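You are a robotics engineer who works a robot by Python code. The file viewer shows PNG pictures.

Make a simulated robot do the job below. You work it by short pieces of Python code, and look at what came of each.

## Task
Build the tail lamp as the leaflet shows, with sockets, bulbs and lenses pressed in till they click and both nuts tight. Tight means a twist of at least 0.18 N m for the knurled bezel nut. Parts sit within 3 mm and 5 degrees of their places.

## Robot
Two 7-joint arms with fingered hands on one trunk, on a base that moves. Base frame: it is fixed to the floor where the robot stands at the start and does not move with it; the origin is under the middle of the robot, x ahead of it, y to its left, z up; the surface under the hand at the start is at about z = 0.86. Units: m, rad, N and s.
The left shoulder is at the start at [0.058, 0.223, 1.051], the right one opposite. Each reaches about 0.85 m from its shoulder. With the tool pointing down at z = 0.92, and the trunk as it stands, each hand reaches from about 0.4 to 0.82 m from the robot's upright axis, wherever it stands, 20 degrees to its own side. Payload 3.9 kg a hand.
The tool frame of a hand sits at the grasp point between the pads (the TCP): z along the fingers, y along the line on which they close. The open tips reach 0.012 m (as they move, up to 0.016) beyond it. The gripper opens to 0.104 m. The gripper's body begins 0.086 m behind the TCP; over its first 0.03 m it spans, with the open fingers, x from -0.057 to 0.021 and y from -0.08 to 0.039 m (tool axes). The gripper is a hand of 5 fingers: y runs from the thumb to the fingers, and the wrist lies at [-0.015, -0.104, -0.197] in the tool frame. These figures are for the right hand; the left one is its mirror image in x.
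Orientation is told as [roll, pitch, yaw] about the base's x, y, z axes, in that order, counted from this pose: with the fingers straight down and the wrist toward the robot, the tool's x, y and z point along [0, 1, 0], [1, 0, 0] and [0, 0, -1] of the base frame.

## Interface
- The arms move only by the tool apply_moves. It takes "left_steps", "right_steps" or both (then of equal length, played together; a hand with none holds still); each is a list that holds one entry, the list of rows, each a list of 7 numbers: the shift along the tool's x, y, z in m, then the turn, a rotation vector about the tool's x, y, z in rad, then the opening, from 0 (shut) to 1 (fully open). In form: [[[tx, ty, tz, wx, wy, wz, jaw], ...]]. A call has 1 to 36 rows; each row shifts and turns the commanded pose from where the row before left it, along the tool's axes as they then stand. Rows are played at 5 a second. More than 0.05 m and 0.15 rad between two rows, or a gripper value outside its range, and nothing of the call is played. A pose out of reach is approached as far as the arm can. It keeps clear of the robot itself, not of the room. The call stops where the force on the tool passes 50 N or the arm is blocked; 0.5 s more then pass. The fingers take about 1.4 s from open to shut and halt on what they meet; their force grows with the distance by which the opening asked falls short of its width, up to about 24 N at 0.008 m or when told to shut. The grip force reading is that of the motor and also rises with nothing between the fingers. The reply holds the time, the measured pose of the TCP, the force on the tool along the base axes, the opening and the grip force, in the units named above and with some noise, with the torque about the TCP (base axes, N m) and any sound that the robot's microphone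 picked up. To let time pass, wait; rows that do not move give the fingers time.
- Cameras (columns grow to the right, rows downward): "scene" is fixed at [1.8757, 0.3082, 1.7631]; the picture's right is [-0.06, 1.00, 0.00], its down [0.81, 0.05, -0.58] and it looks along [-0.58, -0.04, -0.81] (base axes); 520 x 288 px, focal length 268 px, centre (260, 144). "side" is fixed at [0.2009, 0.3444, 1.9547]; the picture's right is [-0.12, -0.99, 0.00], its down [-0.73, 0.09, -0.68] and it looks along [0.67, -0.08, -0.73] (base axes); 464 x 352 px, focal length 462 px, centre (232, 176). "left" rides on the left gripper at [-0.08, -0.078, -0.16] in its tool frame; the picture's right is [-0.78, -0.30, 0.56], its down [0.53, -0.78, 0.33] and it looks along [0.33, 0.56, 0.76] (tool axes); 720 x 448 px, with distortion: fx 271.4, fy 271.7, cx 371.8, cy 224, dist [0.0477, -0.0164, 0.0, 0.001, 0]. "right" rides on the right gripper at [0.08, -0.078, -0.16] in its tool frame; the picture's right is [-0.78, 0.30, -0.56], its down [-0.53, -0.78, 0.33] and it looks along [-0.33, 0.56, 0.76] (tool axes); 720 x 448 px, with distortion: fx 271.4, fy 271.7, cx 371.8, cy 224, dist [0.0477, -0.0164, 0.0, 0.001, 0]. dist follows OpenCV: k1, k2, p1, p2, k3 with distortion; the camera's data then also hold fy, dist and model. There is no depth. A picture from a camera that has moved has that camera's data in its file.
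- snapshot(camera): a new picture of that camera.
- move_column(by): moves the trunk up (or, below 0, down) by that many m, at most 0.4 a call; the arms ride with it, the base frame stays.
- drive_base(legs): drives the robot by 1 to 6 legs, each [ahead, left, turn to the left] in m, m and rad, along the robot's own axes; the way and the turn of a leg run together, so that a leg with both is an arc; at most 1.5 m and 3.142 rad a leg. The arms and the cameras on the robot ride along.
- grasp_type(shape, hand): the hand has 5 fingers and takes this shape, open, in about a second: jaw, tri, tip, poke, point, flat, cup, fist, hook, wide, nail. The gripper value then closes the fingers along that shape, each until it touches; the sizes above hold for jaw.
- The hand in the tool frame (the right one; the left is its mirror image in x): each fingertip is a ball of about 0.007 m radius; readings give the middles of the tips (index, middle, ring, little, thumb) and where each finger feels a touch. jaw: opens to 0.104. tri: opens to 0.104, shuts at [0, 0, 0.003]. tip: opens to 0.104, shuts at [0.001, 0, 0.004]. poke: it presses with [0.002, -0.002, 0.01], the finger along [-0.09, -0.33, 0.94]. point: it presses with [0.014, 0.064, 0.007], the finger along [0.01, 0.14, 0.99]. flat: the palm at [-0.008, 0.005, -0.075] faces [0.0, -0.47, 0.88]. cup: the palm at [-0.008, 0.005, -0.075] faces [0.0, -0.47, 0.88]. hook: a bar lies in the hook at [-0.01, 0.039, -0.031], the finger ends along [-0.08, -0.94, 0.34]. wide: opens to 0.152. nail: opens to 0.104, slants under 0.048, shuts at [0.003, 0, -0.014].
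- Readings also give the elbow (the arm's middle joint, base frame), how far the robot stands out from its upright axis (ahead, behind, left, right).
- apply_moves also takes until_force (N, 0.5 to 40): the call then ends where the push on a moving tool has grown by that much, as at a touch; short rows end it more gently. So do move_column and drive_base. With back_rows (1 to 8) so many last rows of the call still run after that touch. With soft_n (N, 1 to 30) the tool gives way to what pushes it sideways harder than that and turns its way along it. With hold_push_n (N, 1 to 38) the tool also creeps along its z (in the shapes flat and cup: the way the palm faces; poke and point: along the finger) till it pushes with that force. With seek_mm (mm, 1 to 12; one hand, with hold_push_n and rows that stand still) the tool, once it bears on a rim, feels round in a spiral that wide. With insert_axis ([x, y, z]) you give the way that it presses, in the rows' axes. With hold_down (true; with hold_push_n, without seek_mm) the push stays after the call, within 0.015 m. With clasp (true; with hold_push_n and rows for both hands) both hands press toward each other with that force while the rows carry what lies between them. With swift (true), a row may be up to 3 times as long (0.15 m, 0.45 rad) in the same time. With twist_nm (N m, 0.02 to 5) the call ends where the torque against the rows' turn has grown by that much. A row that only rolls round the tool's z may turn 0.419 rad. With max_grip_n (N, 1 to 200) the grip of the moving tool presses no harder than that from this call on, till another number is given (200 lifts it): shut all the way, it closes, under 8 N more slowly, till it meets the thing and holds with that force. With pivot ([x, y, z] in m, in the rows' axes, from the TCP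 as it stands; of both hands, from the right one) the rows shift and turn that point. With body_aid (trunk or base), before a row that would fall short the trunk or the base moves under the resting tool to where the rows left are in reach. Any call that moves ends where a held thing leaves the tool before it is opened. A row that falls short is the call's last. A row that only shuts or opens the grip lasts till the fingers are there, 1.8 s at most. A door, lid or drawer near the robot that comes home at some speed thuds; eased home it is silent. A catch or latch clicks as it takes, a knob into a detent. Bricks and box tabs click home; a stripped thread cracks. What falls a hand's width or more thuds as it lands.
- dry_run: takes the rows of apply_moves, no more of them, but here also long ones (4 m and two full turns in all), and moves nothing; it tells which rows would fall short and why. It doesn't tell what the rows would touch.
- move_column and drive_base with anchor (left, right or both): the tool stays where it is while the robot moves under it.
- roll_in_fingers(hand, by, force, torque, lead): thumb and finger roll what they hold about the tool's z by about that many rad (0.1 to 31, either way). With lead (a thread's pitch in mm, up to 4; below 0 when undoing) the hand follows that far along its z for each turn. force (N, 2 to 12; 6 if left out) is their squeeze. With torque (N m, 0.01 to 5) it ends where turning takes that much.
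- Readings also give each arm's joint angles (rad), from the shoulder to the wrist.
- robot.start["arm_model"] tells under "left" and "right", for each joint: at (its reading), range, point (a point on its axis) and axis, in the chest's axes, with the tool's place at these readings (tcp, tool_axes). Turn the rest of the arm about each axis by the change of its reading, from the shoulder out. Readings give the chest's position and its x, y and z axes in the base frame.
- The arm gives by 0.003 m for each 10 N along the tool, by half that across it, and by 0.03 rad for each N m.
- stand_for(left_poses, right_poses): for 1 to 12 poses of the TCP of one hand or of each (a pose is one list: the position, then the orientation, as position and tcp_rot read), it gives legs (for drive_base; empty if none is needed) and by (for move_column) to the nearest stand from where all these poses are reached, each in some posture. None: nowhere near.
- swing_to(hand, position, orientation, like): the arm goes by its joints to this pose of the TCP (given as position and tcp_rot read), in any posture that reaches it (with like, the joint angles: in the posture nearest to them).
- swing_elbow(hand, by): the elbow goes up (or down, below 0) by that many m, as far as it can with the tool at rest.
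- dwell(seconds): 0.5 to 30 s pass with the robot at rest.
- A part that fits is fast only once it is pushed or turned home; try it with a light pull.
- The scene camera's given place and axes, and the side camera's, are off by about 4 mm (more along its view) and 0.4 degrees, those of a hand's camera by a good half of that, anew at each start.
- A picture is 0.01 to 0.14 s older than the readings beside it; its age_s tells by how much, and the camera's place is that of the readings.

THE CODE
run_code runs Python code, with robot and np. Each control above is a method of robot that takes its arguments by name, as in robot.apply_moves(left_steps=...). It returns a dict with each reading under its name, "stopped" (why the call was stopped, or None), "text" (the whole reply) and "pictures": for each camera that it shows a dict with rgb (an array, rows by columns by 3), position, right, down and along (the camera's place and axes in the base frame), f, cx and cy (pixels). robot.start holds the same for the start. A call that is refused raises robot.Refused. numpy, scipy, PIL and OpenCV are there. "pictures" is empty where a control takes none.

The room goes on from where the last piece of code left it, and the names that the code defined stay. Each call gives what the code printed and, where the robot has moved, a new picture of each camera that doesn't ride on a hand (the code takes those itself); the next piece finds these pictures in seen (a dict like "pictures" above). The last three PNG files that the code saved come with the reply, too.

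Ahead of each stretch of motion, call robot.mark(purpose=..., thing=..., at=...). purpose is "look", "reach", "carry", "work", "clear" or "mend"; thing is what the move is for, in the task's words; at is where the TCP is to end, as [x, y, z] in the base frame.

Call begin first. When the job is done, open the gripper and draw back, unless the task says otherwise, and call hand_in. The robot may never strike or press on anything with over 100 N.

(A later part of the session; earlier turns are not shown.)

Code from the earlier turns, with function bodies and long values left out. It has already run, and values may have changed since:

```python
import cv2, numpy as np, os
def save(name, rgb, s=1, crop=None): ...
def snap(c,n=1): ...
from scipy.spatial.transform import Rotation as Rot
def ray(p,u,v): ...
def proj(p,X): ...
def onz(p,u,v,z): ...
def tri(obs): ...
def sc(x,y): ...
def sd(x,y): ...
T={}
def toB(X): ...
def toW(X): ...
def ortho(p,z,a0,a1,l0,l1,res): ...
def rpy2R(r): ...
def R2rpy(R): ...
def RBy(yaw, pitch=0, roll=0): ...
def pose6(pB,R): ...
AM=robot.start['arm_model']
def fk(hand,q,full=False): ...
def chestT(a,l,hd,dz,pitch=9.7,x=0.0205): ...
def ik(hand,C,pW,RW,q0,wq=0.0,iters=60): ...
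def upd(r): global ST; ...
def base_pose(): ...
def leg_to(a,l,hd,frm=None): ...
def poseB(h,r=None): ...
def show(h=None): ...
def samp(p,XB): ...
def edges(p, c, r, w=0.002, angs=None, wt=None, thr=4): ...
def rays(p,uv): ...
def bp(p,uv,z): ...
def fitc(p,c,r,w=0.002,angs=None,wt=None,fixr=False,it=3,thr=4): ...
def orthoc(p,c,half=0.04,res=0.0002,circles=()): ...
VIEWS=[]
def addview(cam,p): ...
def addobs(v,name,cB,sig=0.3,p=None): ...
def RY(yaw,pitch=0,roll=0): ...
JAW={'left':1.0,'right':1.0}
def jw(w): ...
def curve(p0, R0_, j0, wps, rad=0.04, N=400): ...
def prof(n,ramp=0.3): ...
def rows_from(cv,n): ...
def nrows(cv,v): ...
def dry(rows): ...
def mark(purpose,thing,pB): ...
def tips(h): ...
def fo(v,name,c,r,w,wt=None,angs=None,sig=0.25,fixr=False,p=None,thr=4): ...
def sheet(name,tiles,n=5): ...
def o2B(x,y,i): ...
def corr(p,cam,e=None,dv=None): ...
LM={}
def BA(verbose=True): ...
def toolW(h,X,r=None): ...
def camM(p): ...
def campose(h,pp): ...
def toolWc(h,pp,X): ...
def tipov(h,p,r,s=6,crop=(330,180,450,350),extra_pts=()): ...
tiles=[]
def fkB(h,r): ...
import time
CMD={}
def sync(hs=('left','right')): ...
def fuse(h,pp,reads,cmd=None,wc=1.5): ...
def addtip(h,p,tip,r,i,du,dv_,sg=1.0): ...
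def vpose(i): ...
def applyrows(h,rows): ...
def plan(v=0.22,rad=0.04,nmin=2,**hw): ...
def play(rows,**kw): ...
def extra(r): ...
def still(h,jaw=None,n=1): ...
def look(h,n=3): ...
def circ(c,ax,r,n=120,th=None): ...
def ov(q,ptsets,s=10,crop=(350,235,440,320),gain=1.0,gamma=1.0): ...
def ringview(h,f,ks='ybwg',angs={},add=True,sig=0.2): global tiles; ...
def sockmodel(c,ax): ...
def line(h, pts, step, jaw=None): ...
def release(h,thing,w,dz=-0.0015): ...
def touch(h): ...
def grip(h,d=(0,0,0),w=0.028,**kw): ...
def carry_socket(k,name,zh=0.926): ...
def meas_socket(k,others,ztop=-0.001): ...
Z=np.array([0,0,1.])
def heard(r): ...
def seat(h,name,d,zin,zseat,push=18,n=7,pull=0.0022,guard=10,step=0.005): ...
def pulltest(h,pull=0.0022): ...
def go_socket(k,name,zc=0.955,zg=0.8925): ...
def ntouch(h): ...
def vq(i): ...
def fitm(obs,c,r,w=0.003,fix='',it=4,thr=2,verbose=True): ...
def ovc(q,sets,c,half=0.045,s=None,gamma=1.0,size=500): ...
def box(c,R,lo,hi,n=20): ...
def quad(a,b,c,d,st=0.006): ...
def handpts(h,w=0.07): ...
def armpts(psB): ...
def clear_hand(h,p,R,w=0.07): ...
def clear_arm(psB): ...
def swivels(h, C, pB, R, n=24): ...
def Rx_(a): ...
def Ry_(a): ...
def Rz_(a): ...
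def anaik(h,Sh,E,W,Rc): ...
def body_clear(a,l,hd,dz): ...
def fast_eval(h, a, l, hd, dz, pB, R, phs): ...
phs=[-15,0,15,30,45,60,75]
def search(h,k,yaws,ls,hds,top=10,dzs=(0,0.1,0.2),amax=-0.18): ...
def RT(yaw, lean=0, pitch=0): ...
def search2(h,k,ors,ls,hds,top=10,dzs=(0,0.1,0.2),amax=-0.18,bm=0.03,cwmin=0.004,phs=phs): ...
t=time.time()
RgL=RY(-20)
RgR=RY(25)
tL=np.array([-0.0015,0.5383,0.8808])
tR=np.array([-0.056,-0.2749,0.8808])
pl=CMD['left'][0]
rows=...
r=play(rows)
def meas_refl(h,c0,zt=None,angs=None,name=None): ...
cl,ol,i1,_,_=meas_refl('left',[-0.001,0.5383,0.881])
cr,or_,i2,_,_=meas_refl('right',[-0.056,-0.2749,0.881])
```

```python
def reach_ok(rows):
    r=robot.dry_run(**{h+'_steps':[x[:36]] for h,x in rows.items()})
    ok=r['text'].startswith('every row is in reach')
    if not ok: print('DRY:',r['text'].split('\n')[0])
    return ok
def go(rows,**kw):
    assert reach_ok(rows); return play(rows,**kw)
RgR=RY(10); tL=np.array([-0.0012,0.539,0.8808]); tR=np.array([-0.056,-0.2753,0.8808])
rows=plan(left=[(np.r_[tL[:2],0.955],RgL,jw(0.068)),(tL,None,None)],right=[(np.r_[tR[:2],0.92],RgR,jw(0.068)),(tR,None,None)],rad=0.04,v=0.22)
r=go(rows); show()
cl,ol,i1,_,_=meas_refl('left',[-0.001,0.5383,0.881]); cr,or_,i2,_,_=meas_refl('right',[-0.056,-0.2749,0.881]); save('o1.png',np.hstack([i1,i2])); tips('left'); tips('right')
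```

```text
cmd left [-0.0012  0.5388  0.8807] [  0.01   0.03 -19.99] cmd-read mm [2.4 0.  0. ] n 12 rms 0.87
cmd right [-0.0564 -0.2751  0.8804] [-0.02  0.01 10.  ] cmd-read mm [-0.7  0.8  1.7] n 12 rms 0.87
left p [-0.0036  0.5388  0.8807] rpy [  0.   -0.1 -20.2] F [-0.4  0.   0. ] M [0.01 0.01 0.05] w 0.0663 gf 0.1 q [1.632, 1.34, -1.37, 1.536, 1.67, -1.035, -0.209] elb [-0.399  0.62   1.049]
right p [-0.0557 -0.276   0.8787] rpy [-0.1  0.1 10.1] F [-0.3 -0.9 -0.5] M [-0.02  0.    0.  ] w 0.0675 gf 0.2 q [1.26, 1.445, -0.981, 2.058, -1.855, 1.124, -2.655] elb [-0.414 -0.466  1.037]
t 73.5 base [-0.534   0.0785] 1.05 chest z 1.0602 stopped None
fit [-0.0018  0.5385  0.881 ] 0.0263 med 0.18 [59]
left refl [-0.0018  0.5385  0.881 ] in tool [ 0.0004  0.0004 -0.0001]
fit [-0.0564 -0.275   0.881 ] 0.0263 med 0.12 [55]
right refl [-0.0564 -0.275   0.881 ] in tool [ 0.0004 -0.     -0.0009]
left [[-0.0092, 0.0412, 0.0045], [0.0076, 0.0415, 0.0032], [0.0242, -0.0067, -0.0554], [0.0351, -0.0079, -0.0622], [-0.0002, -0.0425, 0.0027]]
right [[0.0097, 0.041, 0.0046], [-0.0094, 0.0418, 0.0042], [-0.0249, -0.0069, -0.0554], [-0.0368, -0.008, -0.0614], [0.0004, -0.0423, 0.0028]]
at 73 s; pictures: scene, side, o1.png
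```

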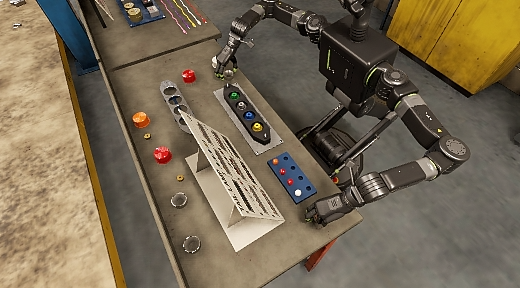

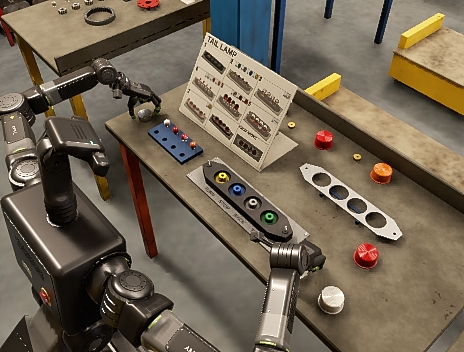

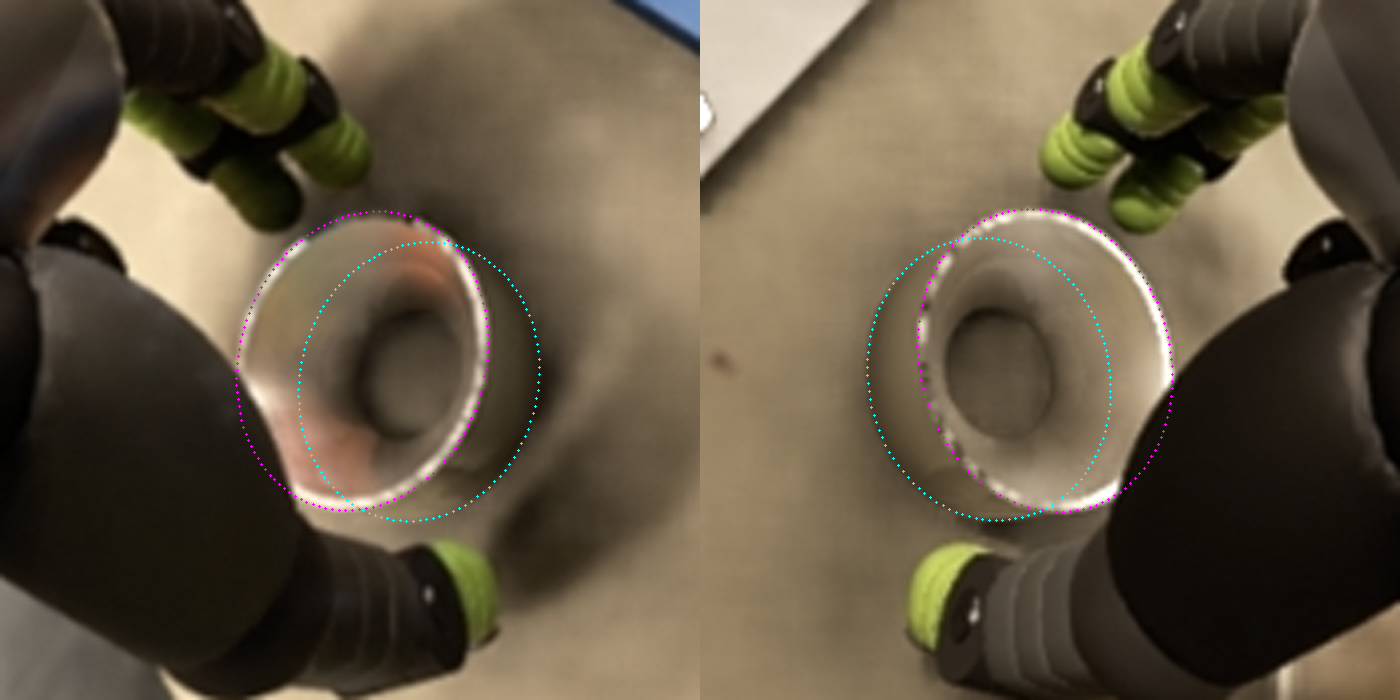

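```python
r=play({'left':still('left',0),'right':still('right',0)},max_grip_n=12); show(); tips('left'); tips('right')
cl,ol,i1,_,_=meas_refl('left',[-0.001,0.5383,0.881]); cr,or_,i2,_,_=meas_refl('right',[-0.056,-0.2749,0.881]); save('o1.png',np.hstack([i1,i2]))
```

```text
> left_mean force: [-0.03, -0.24, 0.3]
   > left_touch: [[-0.0057, 0.0241, 0.0037], [0.0085, 0.0246, 0.0038], -, -, [-0.0007, -0.0253, 0.0027]]
   > right_mean force: [0.15, 0.0, 0.01]
   > right_touch: [[0.0071, 0.0252, 0.004], [-0.0065, 0.0233, 0.0039], -, -, [0.0018, -0.0249, 0.0029]]
cmd left [-0.0012  0.5388  0.8808] [ -0.01   0.05 -20.  ] cmd-read mm [2.3 0.1 0.1] n 12 rms 0.82
cmd right [-0.0563 -0.2752  0.8806] [-0.01  0.03 10.01] cmd-read mm [-0.6  0.6  2. ] n 12 rms 0.97
left p [-0.0035  0.5387  0.8807] rpy [  0.   -0.2 -20.2] F [ 0.  -0.9 -0.4] M [-0.01 -0.01  0.02] w 0.0432 gf 11.8 q [1.632, 1.34, -1.37, 1.534, 1.67, -1.033, -0.209] elb [-0.399  0.62   1.049]
right p [-0.0557 -0.2758  0.8786] rpy [-0.1  0.1 10.1] F [-1.3 -0.6 -0.3] M [-0.01 -0.01  0.02] w 0.0435 gf 12.6 q [1.26, 1.445, -0.981, 2.058, -1.855, 1.122, -2.655] elb [-0.414 -0.466  1.037]
t 75.2 base [-0.534   0.0785] 1.05 chest z 1.0601 stopped None
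left [[-0.0079, 0.0284, 0.0037], [0.0083, 0.0296, 0.0034], [0.0241, -0.0073, -0.0608], [0.035, -0.0084, -0.0674], [0.0001, -0.0312, 0.0035]]
right [[0.0094, 0.0294, 0.0034], [-0.0088, 0.0282, 0.0042], [-0.0251, -0.0074, -0.0611], [-0.0362, -0.0078, -0.0676], [0.0007, -0.0301, 0.0027]]
fit [-0.0026  0.5397  0.881 ] 0.0263 med 0.37 [56]
left refl [-0.0026  0.5397  0.881 ] in tool [ 0.0013 -0.0008 -0.    ]
fit [-0.0557 -0.2745  0.881 ] 0.0263 med 0.19 [51]
right refl [-0.0557 -0.2745  0.881 ] in tool [ 0.0008  0.0008 -0.0009]
at 75 s; pictures: scene, side, o1.png
```

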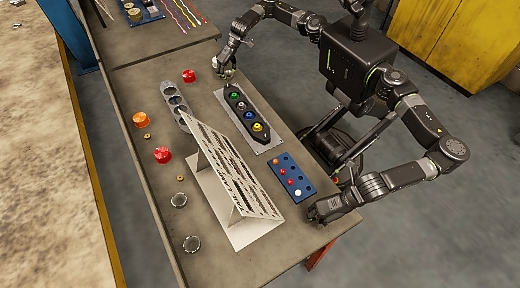

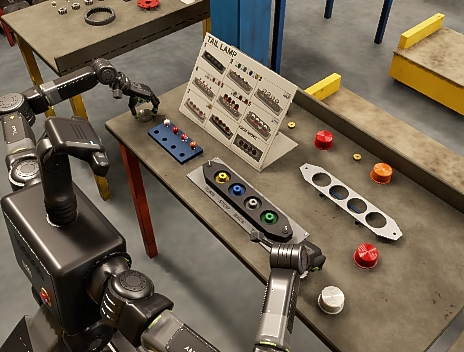

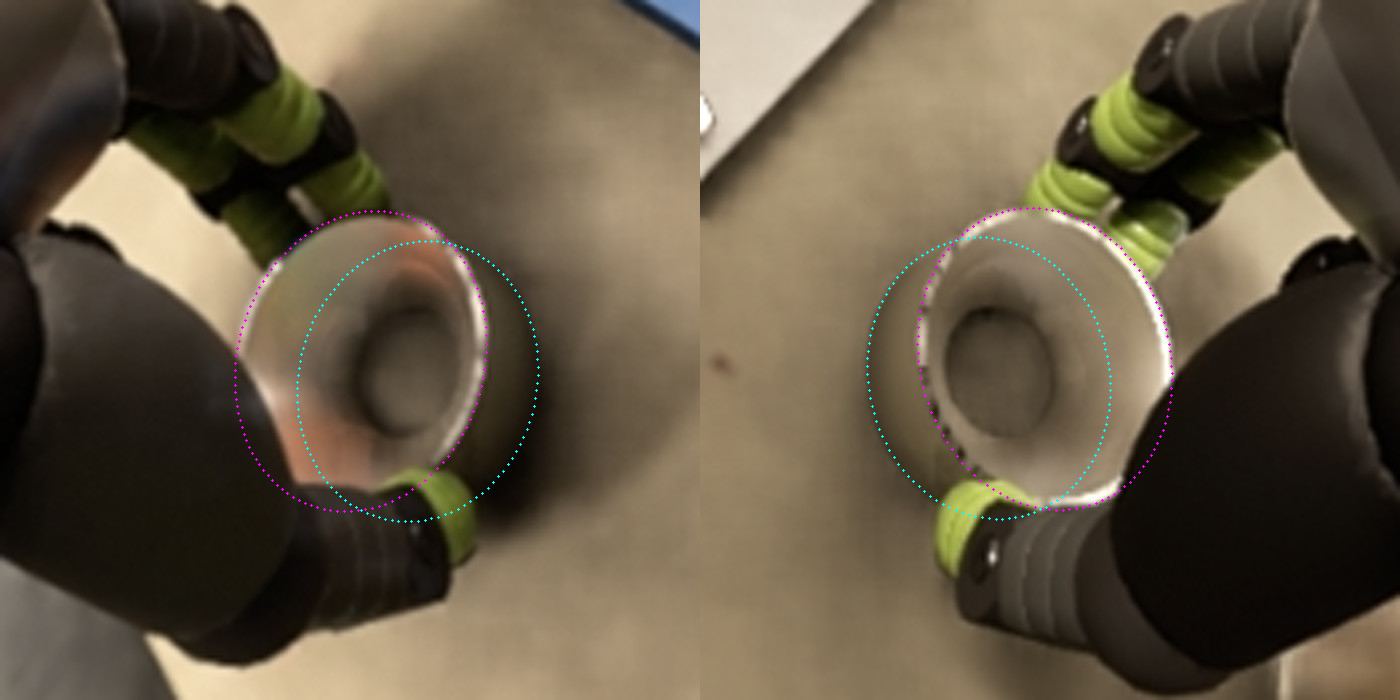

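```python
RgL=RY(-35); RgR=RY(10)
hl=np.r_[LM['ring_y'][:2],0.935]-RgL@[0.001,-0.0005,0]; hr=np.r_[LM['ring_g'][:2],0.935]-RgR@[0.0006,0.0005,0]
mark('carry','reflectors',[hr[0],hr[1],0.909])
pl=CMD['left'][0]; pr=CMD['right'][0]
rows=plan(left=[(np.r_[pl[:2],0.965],None),(np.r_[hl[:2],0.965],RgL),(hl,None)],right=[(np.r_[pr[:2],0.965],None),(np.r_[hr[:2],0.965],RgR),(hr,None)],rad=0.04,v=0.24)
r=go(rows); show()
ql,fl=look('left',4); qr,fr=look('right',4)
save('left.png',fl['rgb'],3,(250,20,700,448)); save('right.png',fr['rgb'],3,(40,20,490,448))
```

```text
> left_touch: [[-0.0058, 0.0242, 0.0034], [0.008, 0.0243, 0.004], -, -, [0.0003, -0.0258, 0.0023]]
   > right_touch: [[0.0082, 0.0246, 0.0044], [-0.007, 0.024, 0.0041], -, -, [0.002, -0.025, 0.0026]]
cmd left [-0.0039  0.1031  0.935 ] [ -0.02  -0.05 -35.03] cmd-read mm [-0.7 -0.6  0.6] n 12 rms 0.84
cmd right [-0.0047 -0.1066  0.9352] [-0.01  0.   10.  ] cmd-read mm [-1.5 -0.7 -0.9] n 12 rms 0.85
left p [-0.0031  0.1037  0.9344] rpy [  0.1  -0.2 -35. ] F [-0.4  0.4 -0.8] M [0.02 0.01 0.01] w 0.0429 gf 11.9 q [1.881, 0.525, -1.496, 1.787, 1.318, -1.173, 0.703] elb [-0.197  0.456  1.096]
right p [-0.0032 -0.1059  0.9361] rpy [-0.1  0.  10.1] F [ 0.5  0.2 -0.6] M [ 0.04 -0.03  0.  ] w 0.0434 gf 12.1 q [1.524, 0.867, -1.021, 1.991, -2.049, 1.56, -2.313] elb [-0.247 -0.378  1.015]
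t 79.6 base [-0.534   0.0785] 1.05 chest z 1.0573 stopped None
at 80 s; pictures: scene, side, left.png, right.png
```

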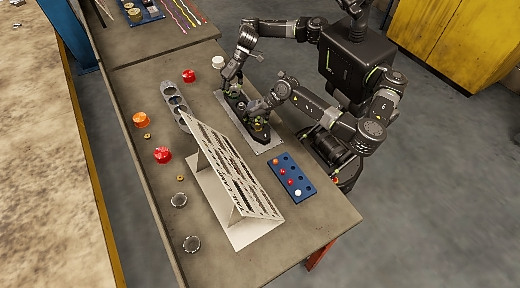

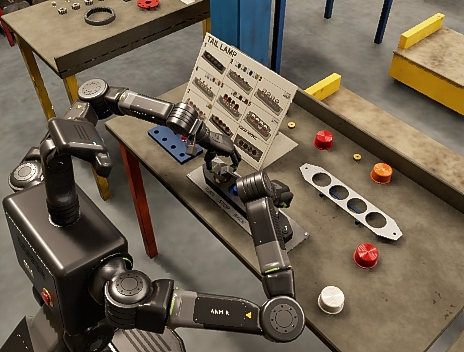

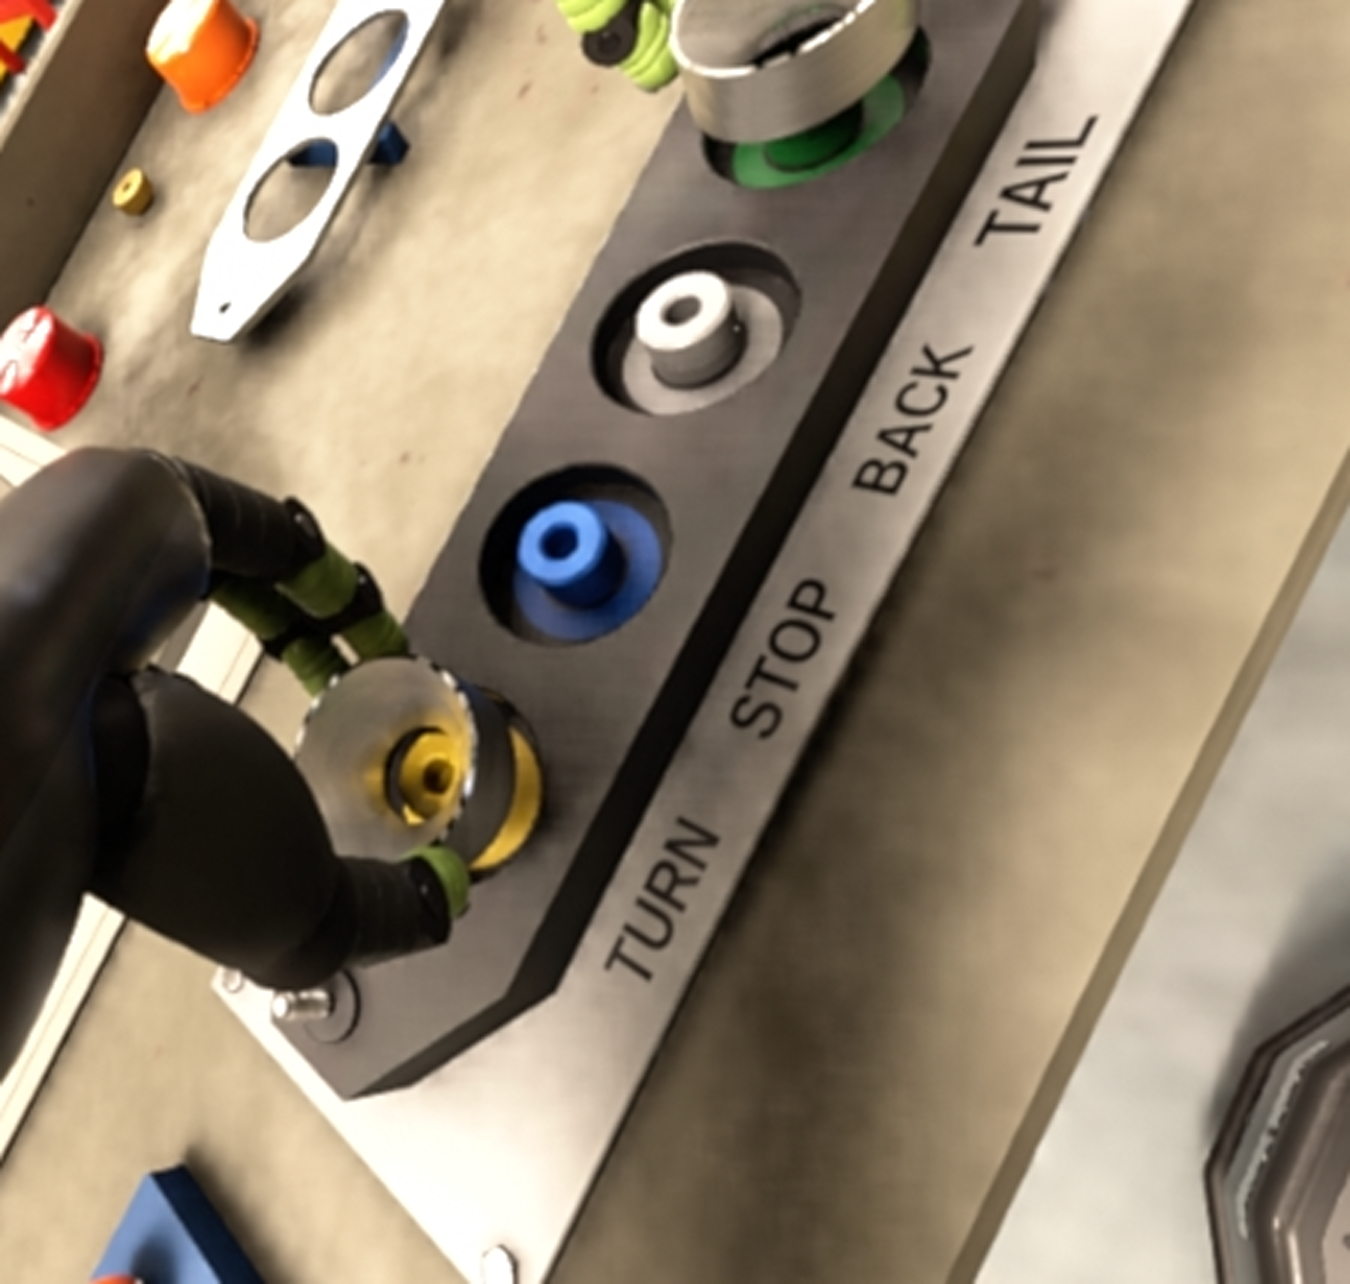

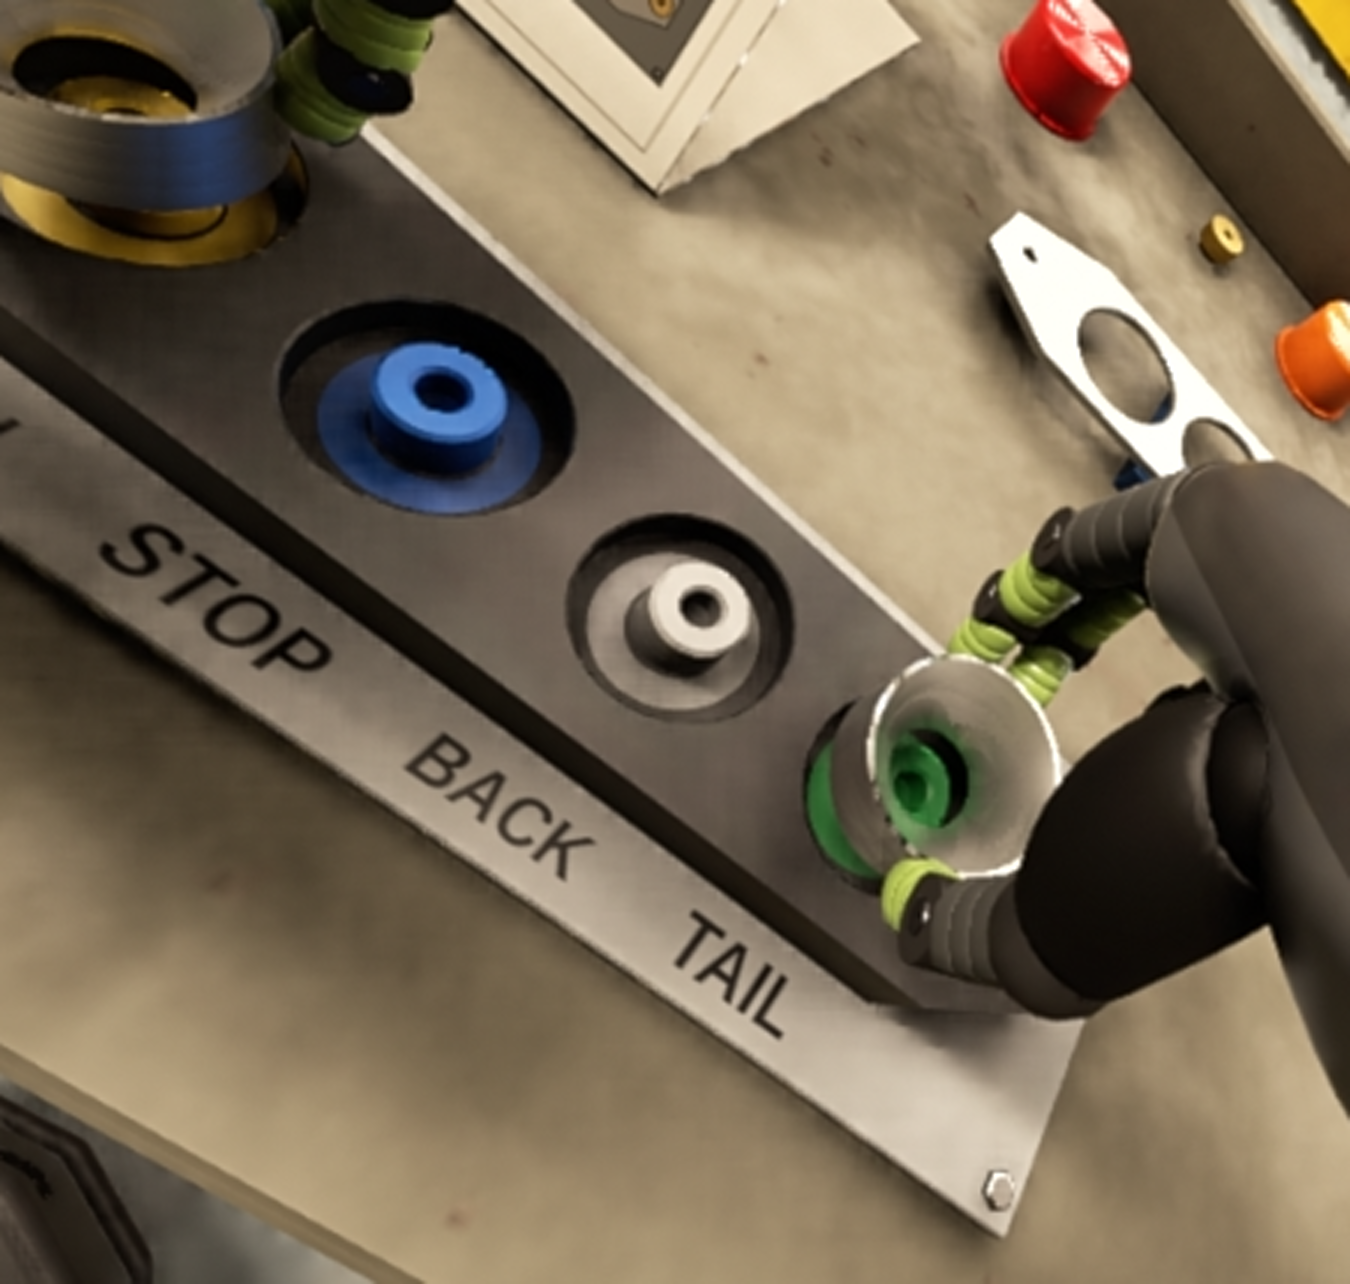

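```python
def regview(h,f,seats,pocks=(),pang=None):
    global tiles
    tiles=[]; q=corr(f,h); v=addview(h,f)
    for k in seats:
        c0=LM.get('seat_'+k,np.r_[LM['ring_'+k][:2],0.9055]); LM.setdefault('seat_'+k,c0)
        fo(v,'seat_'+k,c0,0.005,0.003,[-1,-1,-1],p=q,sig=0.3,thr=1)
    for k in pocks:
        c0=LM.get('pock_'+k,np.r_[LM['ring_'+k][:2],0.8995]); LM.setdefault('pock_'+k,c0)
        fo(v,'pock_'+k,c0,0.027,0.002,[-1,-1,-1],p=q,sig=0.3,thr=0.5,fixr=True,angs=pang)
    return v
# earlier views that saw both rings and seated sockets / pockets tie the new landmarks in
tiles=[]
for i,ks in [(9,'y'),(10,'b'),(11,'w')]:
    for k in ks:
        c0=np.r_[LM['ring_'+k][:2],0.9055]; LM['seat_'+k]=c0; fo(VIEWS[i],'seat_'+k,c0,0.005,0.003,[-1,-1,-1],p=vq(i),sig=0.3,thr=1)
for i,ks in [(0,'ybwg'),(7,'bw'),(9,'wg')]:
    for k in ks:
        c0=np.r_[LM['ring_'+k][:2],0.8995]; LM['pock_'+k]=c0; fo(VIEWS[i],'pock_'+k,c0,0.027,0.002,[-1,-1,-1],p=vq(i),sig=0.3,thr=0.5,fixr=True,angs=np.arange(-100,100,5))
t0=list(tiles)
vl=regview('left',fl,'bwy','bw',np.arange(-100,100,5)); t0+=tiles; vr=regview('right',fr,'bwg','bw',np.arange(-100,100,5)); t0+=tiles; sheet('o2.png',t0,7)
BA()
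il,ir=len(VIEWS)-2,len(VIEWS)-1; ql,qr=vq(il),vq(ir); al,Rl=vpose(il); ar,Rr=vpose(ir); print(al,ar)
cl,_=fitm([(ql,None,None)],al+Rl@[0.001,-0.0005,0],0.026,0.002,fix='zr'); cr,_=fitm([(qr,None,[1,1,1])],ar+Rr@[0.0006,0.0005,-0.0007],0.0263,0.002,fix='zr')
im=[]
for c in (cl,cr):
    S=[circ(c,Z,0.0258),circ(c-[0,0,0.02],Z,0.0258),circ(c-[0,0,0.018],Z,0.013)]
    im.append(np.hstack([ovc(x,S,c-[0,0,0.008],0.04,size=700,gamma=0.7) for x in (ql,qr)]))
save('o1.png',np.vstack(im)); print(LM['ring_y']-cl,LM['ring_g']-cr)
```

```text
left seat_y [-0.0027  0.1038  0.9055] 0.0044 0.09 60
left seat_b [-0.0036  0.0337  0.9055] 0.0047 0.09 60
left seat_w [-0.0038 -0.0375  0.9055] 0.0046 0.1 60
right pock_y [-0.0032  0.1039  0.8995] 0.027 0.2 40
right pock_b [-0.0037  0.0341  0.8995] 0.027 0.19 40
right pock_w [-0.0041 -0.036   0.8995] 0.027 0.1 40
right pock_g [-0.0047 -0.1058  0.8995] 0.027 0.2 40
left pock_b [-0.0036  0.034   0.8995] 0.027 0.2 40
left pock_w [-0.0042 -0.0356  0.8995] 0.027 0.33 40
left pock_w [-0.0038 -0.0361  0.8995] 0.027 0.19 40
left pock_g [-0.0047 -0.1056  0.8995] 0.027 0.3 40
left seat_b [-0.0024  0.0335  0.9055] 0.0054 0.1 60
left seat_w [-0.0031 -0.0367  0.9055] 0.0046 0.2 60
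left seat_y [-0.0024  0.1039  0.9055] 0.0046 0.1 60
left pock_b [-0.0029  0.0341  0.8995] 0.027 0.1 40
left pock_w [-0.0039 -0.0354  0.8995] 0.027 0.3 40
right seat_b [-0.0026  0.0334  0.9055] 0.0054 0.22 60
right seat_w [-0.0035 -0.0373  0.9055] 0.0048 0.09 60
right seat_g [-0.0045 -0.1072  0.9055] 0.0051 0.19 60
right pock_b [-0.0029  0.0336  0.8995] 0.027 0.2 40
right pock_w [-0.0035 -0.0361  0.8995] 0.027 0.2 40
rms 0.4163194401862602
left [ 0.1  2.1 -0.8  0.2 -0.7  2.2] [0.5 0.6 1.  2.2 2.4 1.3]
right [ 1.1 -0.6  1.3 -1.   1.6 -5.8] [0.6 0.7 0.8 2.7 2.5 1.7]
scene [-0.1 -0.6 -2.5  0.3  2.4  2.1] [3.5 3.4 3.6 3.1 3.1 3.4]
side [-0.3  1.  -4.4 -0.8 -0.1  2.1] [3.6 3.6 3.7 2.5 2.5 2.5]
0 right [-0.1  0.1 -0.3  0.4  0.9  0.3]
1 left [ 0.2  0.1  0.1  0.1 -0.6  0.1]
2 left [ 0.1 -0.4 -0.2 -0.8  0.6 -0.2]
3 right [ 0.3 -0.4  0.  -0.7 -0.5 -0.4]
6 left [-0.  -0.1 -0.   0.5 -0.8  0.1]
7 left [ 0.2 -0.1 -0.1  0.1 -0.4  0.6]
8 left [-0.2  0.8  0.4  0.2  0.5 -0.7]
9 left [ 0.1 -0.6 -0.2 -0.6 -0.   0.6]
10 left [-0.2  0.1  0.2  0.3  0.  -0.9]
11 left [-0.   0.   0.1 -0.1  0.   0.2]
12 left [-0.3  0.2 -0.1  0.2  0.4 -0. ]
13 right [-0.1  0.3  0.2  0.3  0.1  0.5]
bolt_bl [0.0539 0.1999 0.8695] [0.8 0.5 1.1]
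bolt_br [ 0.0516 -0.2028  0.8695] [1.  0.7 1.1]
bolt_fl [-0.058   0.2004  0.8695] [0.7 0.6 1.1]
bolt_fr [-0.0604 -0.202   0.8695] [0.8 0.6 1.1]
pc_bl [0.0625 0.2087 0.8671] [0.9 0.5 1.1]
pc_br [ 0.0601 -0.2112  0.8671] [1.1 0.7 1.1]
pc_fl [-0.0673  0.2088  0.8671] [0.7 0.5 1.1]
pc_fr [-0.0694 -0.2111  0.8671] [0.8 0.7 1.1]
pock_b [-0.0032  0.034   0.8991] [0.7 0.4 1.1]
pock_g [-0.0041 -0.106   0.8986] [0.9 0.7 1.4]
pock_w [-0.0036 -0.036   0.8987] [0.7 0.4 1.1]
pock_y [0.0041 0.1112 0.885 ] [24.7 25.5 50. ]
ring_b [-0.0035  0.0341  0.8881] [0.7 0.4 1. ]
ring_g [-0.0042 -0.1061  0.8881] [0.7 0.4 1. ]
ring_w [-0.0039 -0.036   0.8881] [0.7 0.4 1. ]
ring_y [-0.0031  0.1041  0.8881] [0.7 0.4 1. ]
seat_b [-0.0031  0.0336  0.9056] [0.7 0.4 1.1]
seat_g [ 0.0048 -0.1142  0.885 ] [23.3 17.2 50. ]
seat_w [-0.0032 -0.0371  0.9046] [0.7 0.4 1.1]
seat_y [-0.0027  0.1038  0.9053] [1.2 0.6 1.9]
sock_b [-0.0253  0.4346  0.8925] [0.9 0.9 1.2]
sock_g [-0.0254  0.3847  0.8925] [0.9 0.7 1.2]
sock_w [-0.026   0.2843  0.8926] [0.8 0.5 1.2]
sock_y [-0.0258  0.3349  0.8925] [0.8 0.6 1.2]
[-0.0038  0.103   0.9342] [-0.0044 -0.1062  0.936 ]
fit [-0.0032  0.1043  0.9342] 0.026 med 0.4 [52]
fit [-0.004  -0.1051  0.9367] 0.0263 med 0.29 [51]
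[ 0.0001 -0.0001 -0.0461] [-0.0002 -0.0009 -0.0487]
at 80 s; pictures: o1.png
```

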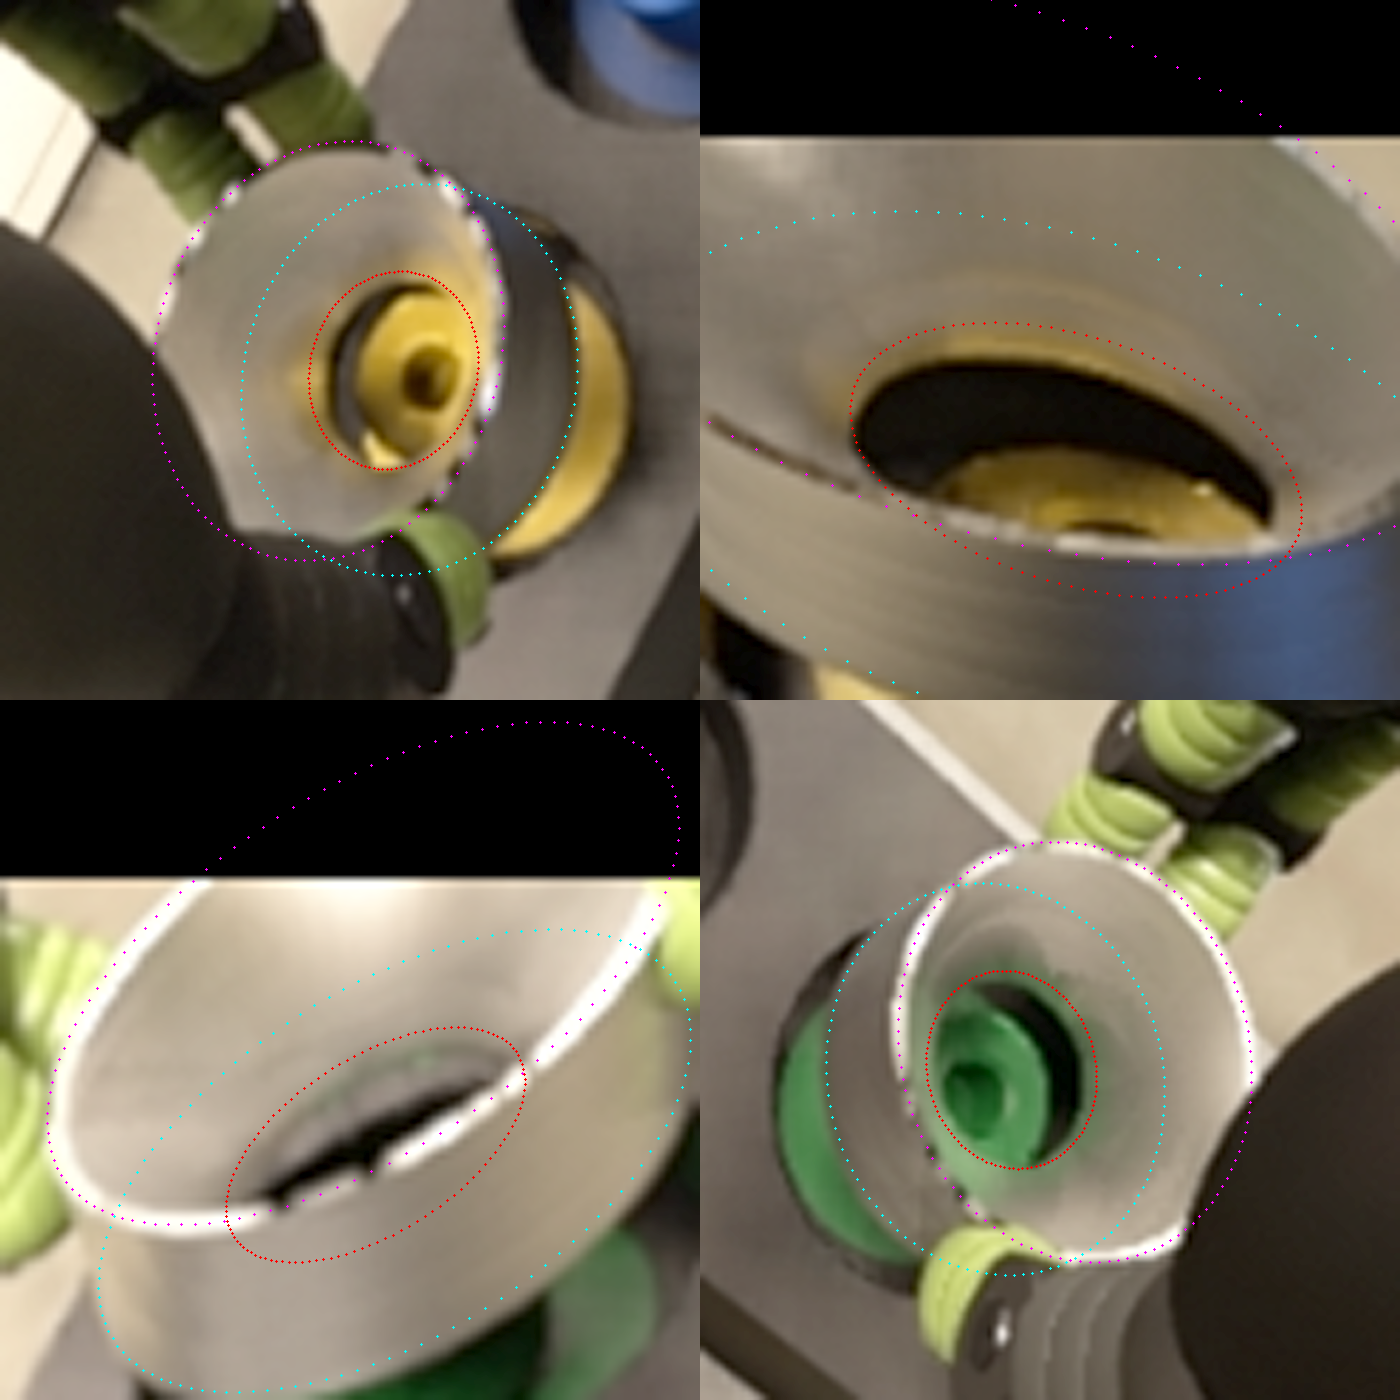

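```python
for k in ['pock_y','seat_g']:
    for v in VIEWS: v['obs'].pop(k,None)
    LM.pop(k)
LM['seat_g']=np.r_[LM['ring_g'][:2],0.9055]; LM['pock_y']=np.r_[LM['ring_y'][:2],0.899]
def lineN(h,pts,ns,jaw=None):
    p,R=CMD[h]; rows=[]
    for t,n in zip(pts,ns):
        t=np.array(t,float); rows+=[[*map(float,R.T@(t-p)/n),0,0,0,JAW[h] if jaw is None else jaw] for i in range(n)]; p=t
    return rows
xl=CMD['left'][0][:2]+[0.0002,-0.0001]; xr=CMD['right'][0][:2]+[-0.0002,-0.0008]
r=play({'left':lineN('left',[np.r_[xl,0.931],np.r_[xl,0.9095]],[1,7]),'right':lineN('right',[np.r_[xr,0.930],np.r_[xr,0.9085]],[1,7])},until_force=4); show()
ql,fl=look('left',2); qr,fr=look('right',2)
save('o1.png',np.hstack([ovc(ql,[],np.r_[LM['ring_y'][:2],0.9],0.05,size=700,gamma=0.7),ovc(qr,[],np.r_[LM['ring_g'][:2],0.9],0.05,size=700,gamma=0.7)]))
```

```text
> left_touch: [[-0.0062, 0.0237, 0.0043], [0.0083, 0.0253, 0.0035], -, -, [0.0007, -0.0255, 0.0026]]
   > right_touch: [[0.0087, 0.0265, 0.0059], [-0.0071, 0.0248, 0.0044], -, -, [0.0005, -0.0249, 0.0021]]
   > stopped in row 8 (right hand): the force on the tool changed by as much as was asked; the commanded pose now lies on the row's line, as far along as the tool got
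STOPPED stopped in row 8 (right hand): the force on the tool changed by as much as was asked; the commanded pose now lies on the row's line, as far along as the tool got
cmd left [-0.0037  0.103   0.9121] [ -0.01  -0.04 -35.03] cmd-read mm [-1.9 -0.5 -0.9] n 12 rms 0.86
cmd right [-0.005  -0.1076  0.9118] [-0.02  0.02 10.  ] cmd-read mm [-0.2  0.4 -0.1] n 12 rms 0.89
left p [-0.0018  0.1035  0.913 ] rpy [  0.1  -0.1 -35. ] F [-0.2 -0.1 -0.6] M [-0.01  0.03 -0.01] w 0.0431 gf 11.6 q [1.84, 0.529, -1.511, 1.798, 1.271, -1.147, 0.717] elb [-0.193  0.455  1.083]
right p [-0.0047 -0.108   0.9119] rpy [-0.1 -0.1 10.2] F [-0.  -0.7  1.6] M [ 0.07 -0.05  0.02] w 0.0432 gf 12.1 q [1.475, 0.887, -1.038, 2.011, -2.089, 1.513, -2.302] elb [-0.252 -0.382  1.006]
t 81.9 base [-0.534   0.0785] 1.05 chest z 1.0571 stopped stopped in row 8 (right hand): the force on the tool changed by as much as was asked; the commanded pose now lies on the row's line, as far along as the tool got
at 82 s; pictures: scene, side, o1.png
```

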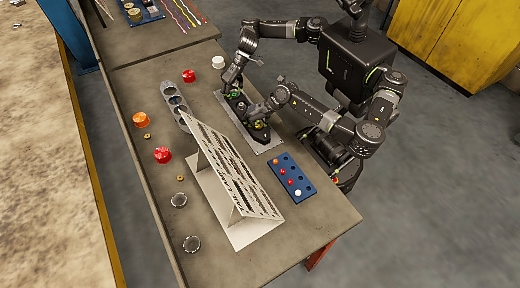

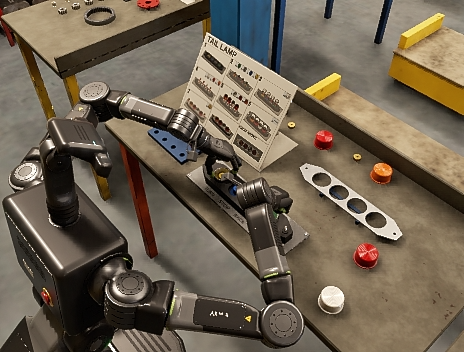

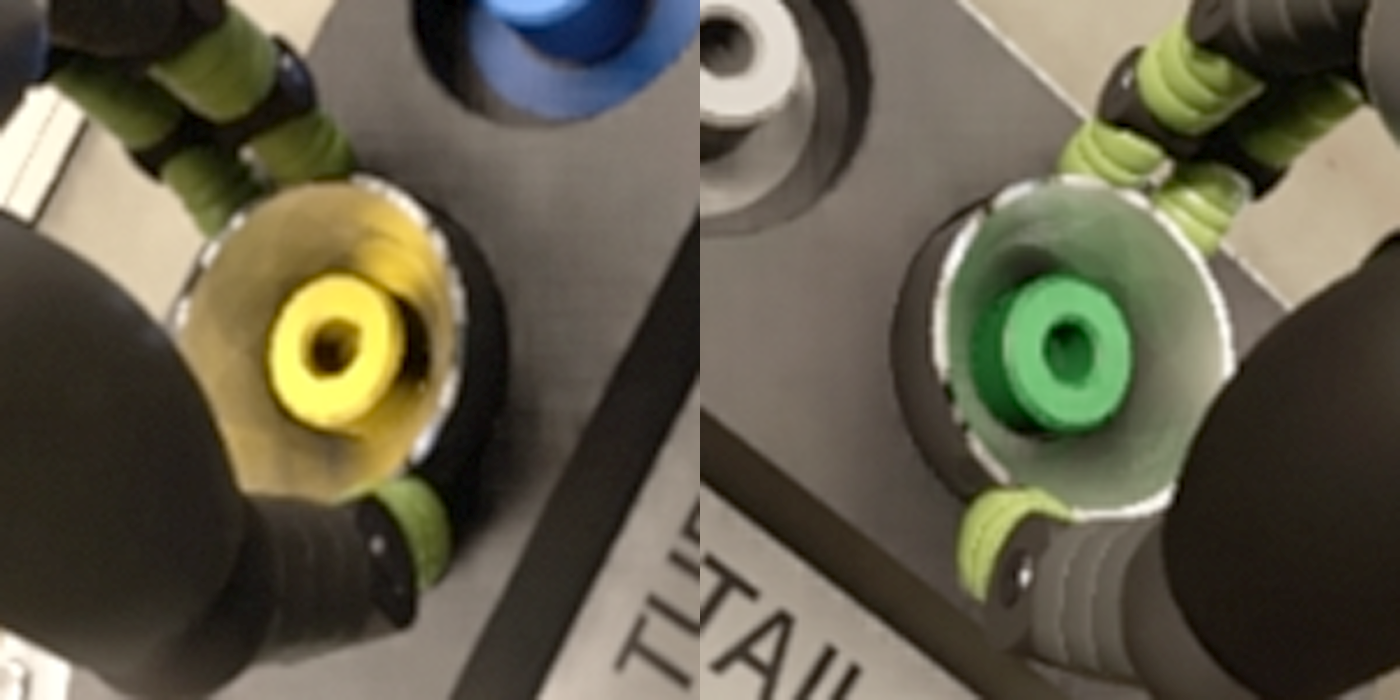

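```python
mark('clear','reflectors',CMD['right'][0]+[0,0,0.05])
r=play({'left':[[0,0,0.001,0,0,0,0],[0,0,0,0,0,0,jw(0.062)]],'right':[[0,0,0,0,0,0,0],[0,0,0,0,0,0,jw(0.062)]]}); show()
def rimz(h,k,q):
    out=[]
    for z in (0.906,0.908,0.910,0.912):
        c,_=fitm([(q,None,[1,1,1])],np.r_[LM['ring_'+k][:2],z],0.0262,0.003,fix='zr',verbose=False); out.append(((c[:2]-LM['ring_'+k][:2])*1000).round(1).tolist())
    print(h,k,'rim offset at z=906,908,910,912:',out)
    c=np.r_[LM['ring_'+k][:2],0.908]
    return ovc(q,[circ(c,Z,0.0258),circ(LM['pock_'+k],Z,0.027),circ(LM['seat_'+k],Z,0.005,30)],c-[0,0,0.005],0.04,size=700,gamma=0.7)
ql,fl=look('left',3); qr,fr=look('right',3)
vl=regview('left',fl,'bwy','bw',np.arange(-100,100,5)); vr=regview('right',fr,'bw','bw',np.arange(-100,100,5)); BA(False)
save('o1.png',np.hstack([rimz('left','y',vq(len(VIEWS)-2)),rimz('right','g',vq(len(VIEWS)-1))]))
save('o2.png',np.hstack([rimz('left','g',vq(len(VIEWS)-2)),rimz('right','y',vq(len(VIEWS)-1))]))
```

```text
> left_touch: [-, [0.0085, 0.0413, 0.0124], -, -, [-0.0029, -0.0446, 0.0116]]
   > right_touch: [-, [-0.013, 0.0372, 0.0124], -, -, -]
cmd left [-0.0036  0.1029  0.9112] [  0.01  -0.06 -35.03] cmd-read mm [ 0.2 -0.2 -0.5] n 12 rms 0.86
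cmd right [-0.0049 -0.1077  0.9118] [-0.01  0.03 10.02] cmd-read mm [-0.2 -0.1 -1. ] n 12 rms 0.94
left p [-0.0038  0.1032  0.9117] rpy [  0.1  -0.2 -35. ] F [-0.  -0.2  0.4] M [-0.03  0.02  0.  ] w 0.0657 gf 6.7 q [1.838, 0.531, -1.511, 1.803, 1.267, -1.147, 0.719] elb [-0.195  0.455  1.081]
right p [-0.0047 -0.1076  0.9128] rpy [-0.1  0.  10.2] F [-1.6 -1.1  1.6] M [-0.02 -0.03  0.  ] w 0.0619 gf 0.0 q [1.475, 0.885, -1.04, 2.012, -2.089, 1.517, -2.3] elb [-0.252 -0.382  1.006]
t 83.5 base [-0.534   0.0785] 1.05 chest z 1.0572 stopped None
left seat_b [-0.0029  0.0336  0.9056] 0.0055 0.1 60
left seat_w [-0.003  -0.0367  0.9046] 0.0045 0.19 60
left seat_y [-0.0025  0.1042  0.9053] 0.0047 0.2 60
left pock_b [-0.0032  0.0343  0.8991] 0.027 0.21 40
left pock_w [-0.0037 -0.0353  0.8987] 0.027 0.4 40
right seat_b [-0.0029  0.033   0.9056] 0.0053 0.25 60
right seat_w [-0.0032 -0.0376  0.9046] 0.0048 0.09 60
right pock_b [-0.0027  0.0336  0.8991] 0.027 0.21 40
right pock_w [-0.003  -0.0362  0.8987] 0.027 0.2 40
left y rim offset at z=906,908,910,912: [[2.1, 0.6], [1.0, 0.4], [-0.3, 0.1], [-1.6, 0.1]]
right g rim offset at z=906,908,910,912: [[1.5, -1.9], [0.4, -1.4], [-0.7, -0.9], [-1.8, -0.2]]
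left g rim offset at z=906,908,910,912: [[1.9, -3.7], [0.5, -1.7], [-0.9, 0.2], [-2.2, 2.2]]
right y rim offset at z=906,908,910,912: [[1.5, 3.2], [0.4, 1.9], [-0.7, 0.4], [-1.8, -1.0]]
at 84 s; pictures: scene, side, o1.png, o2.png
```

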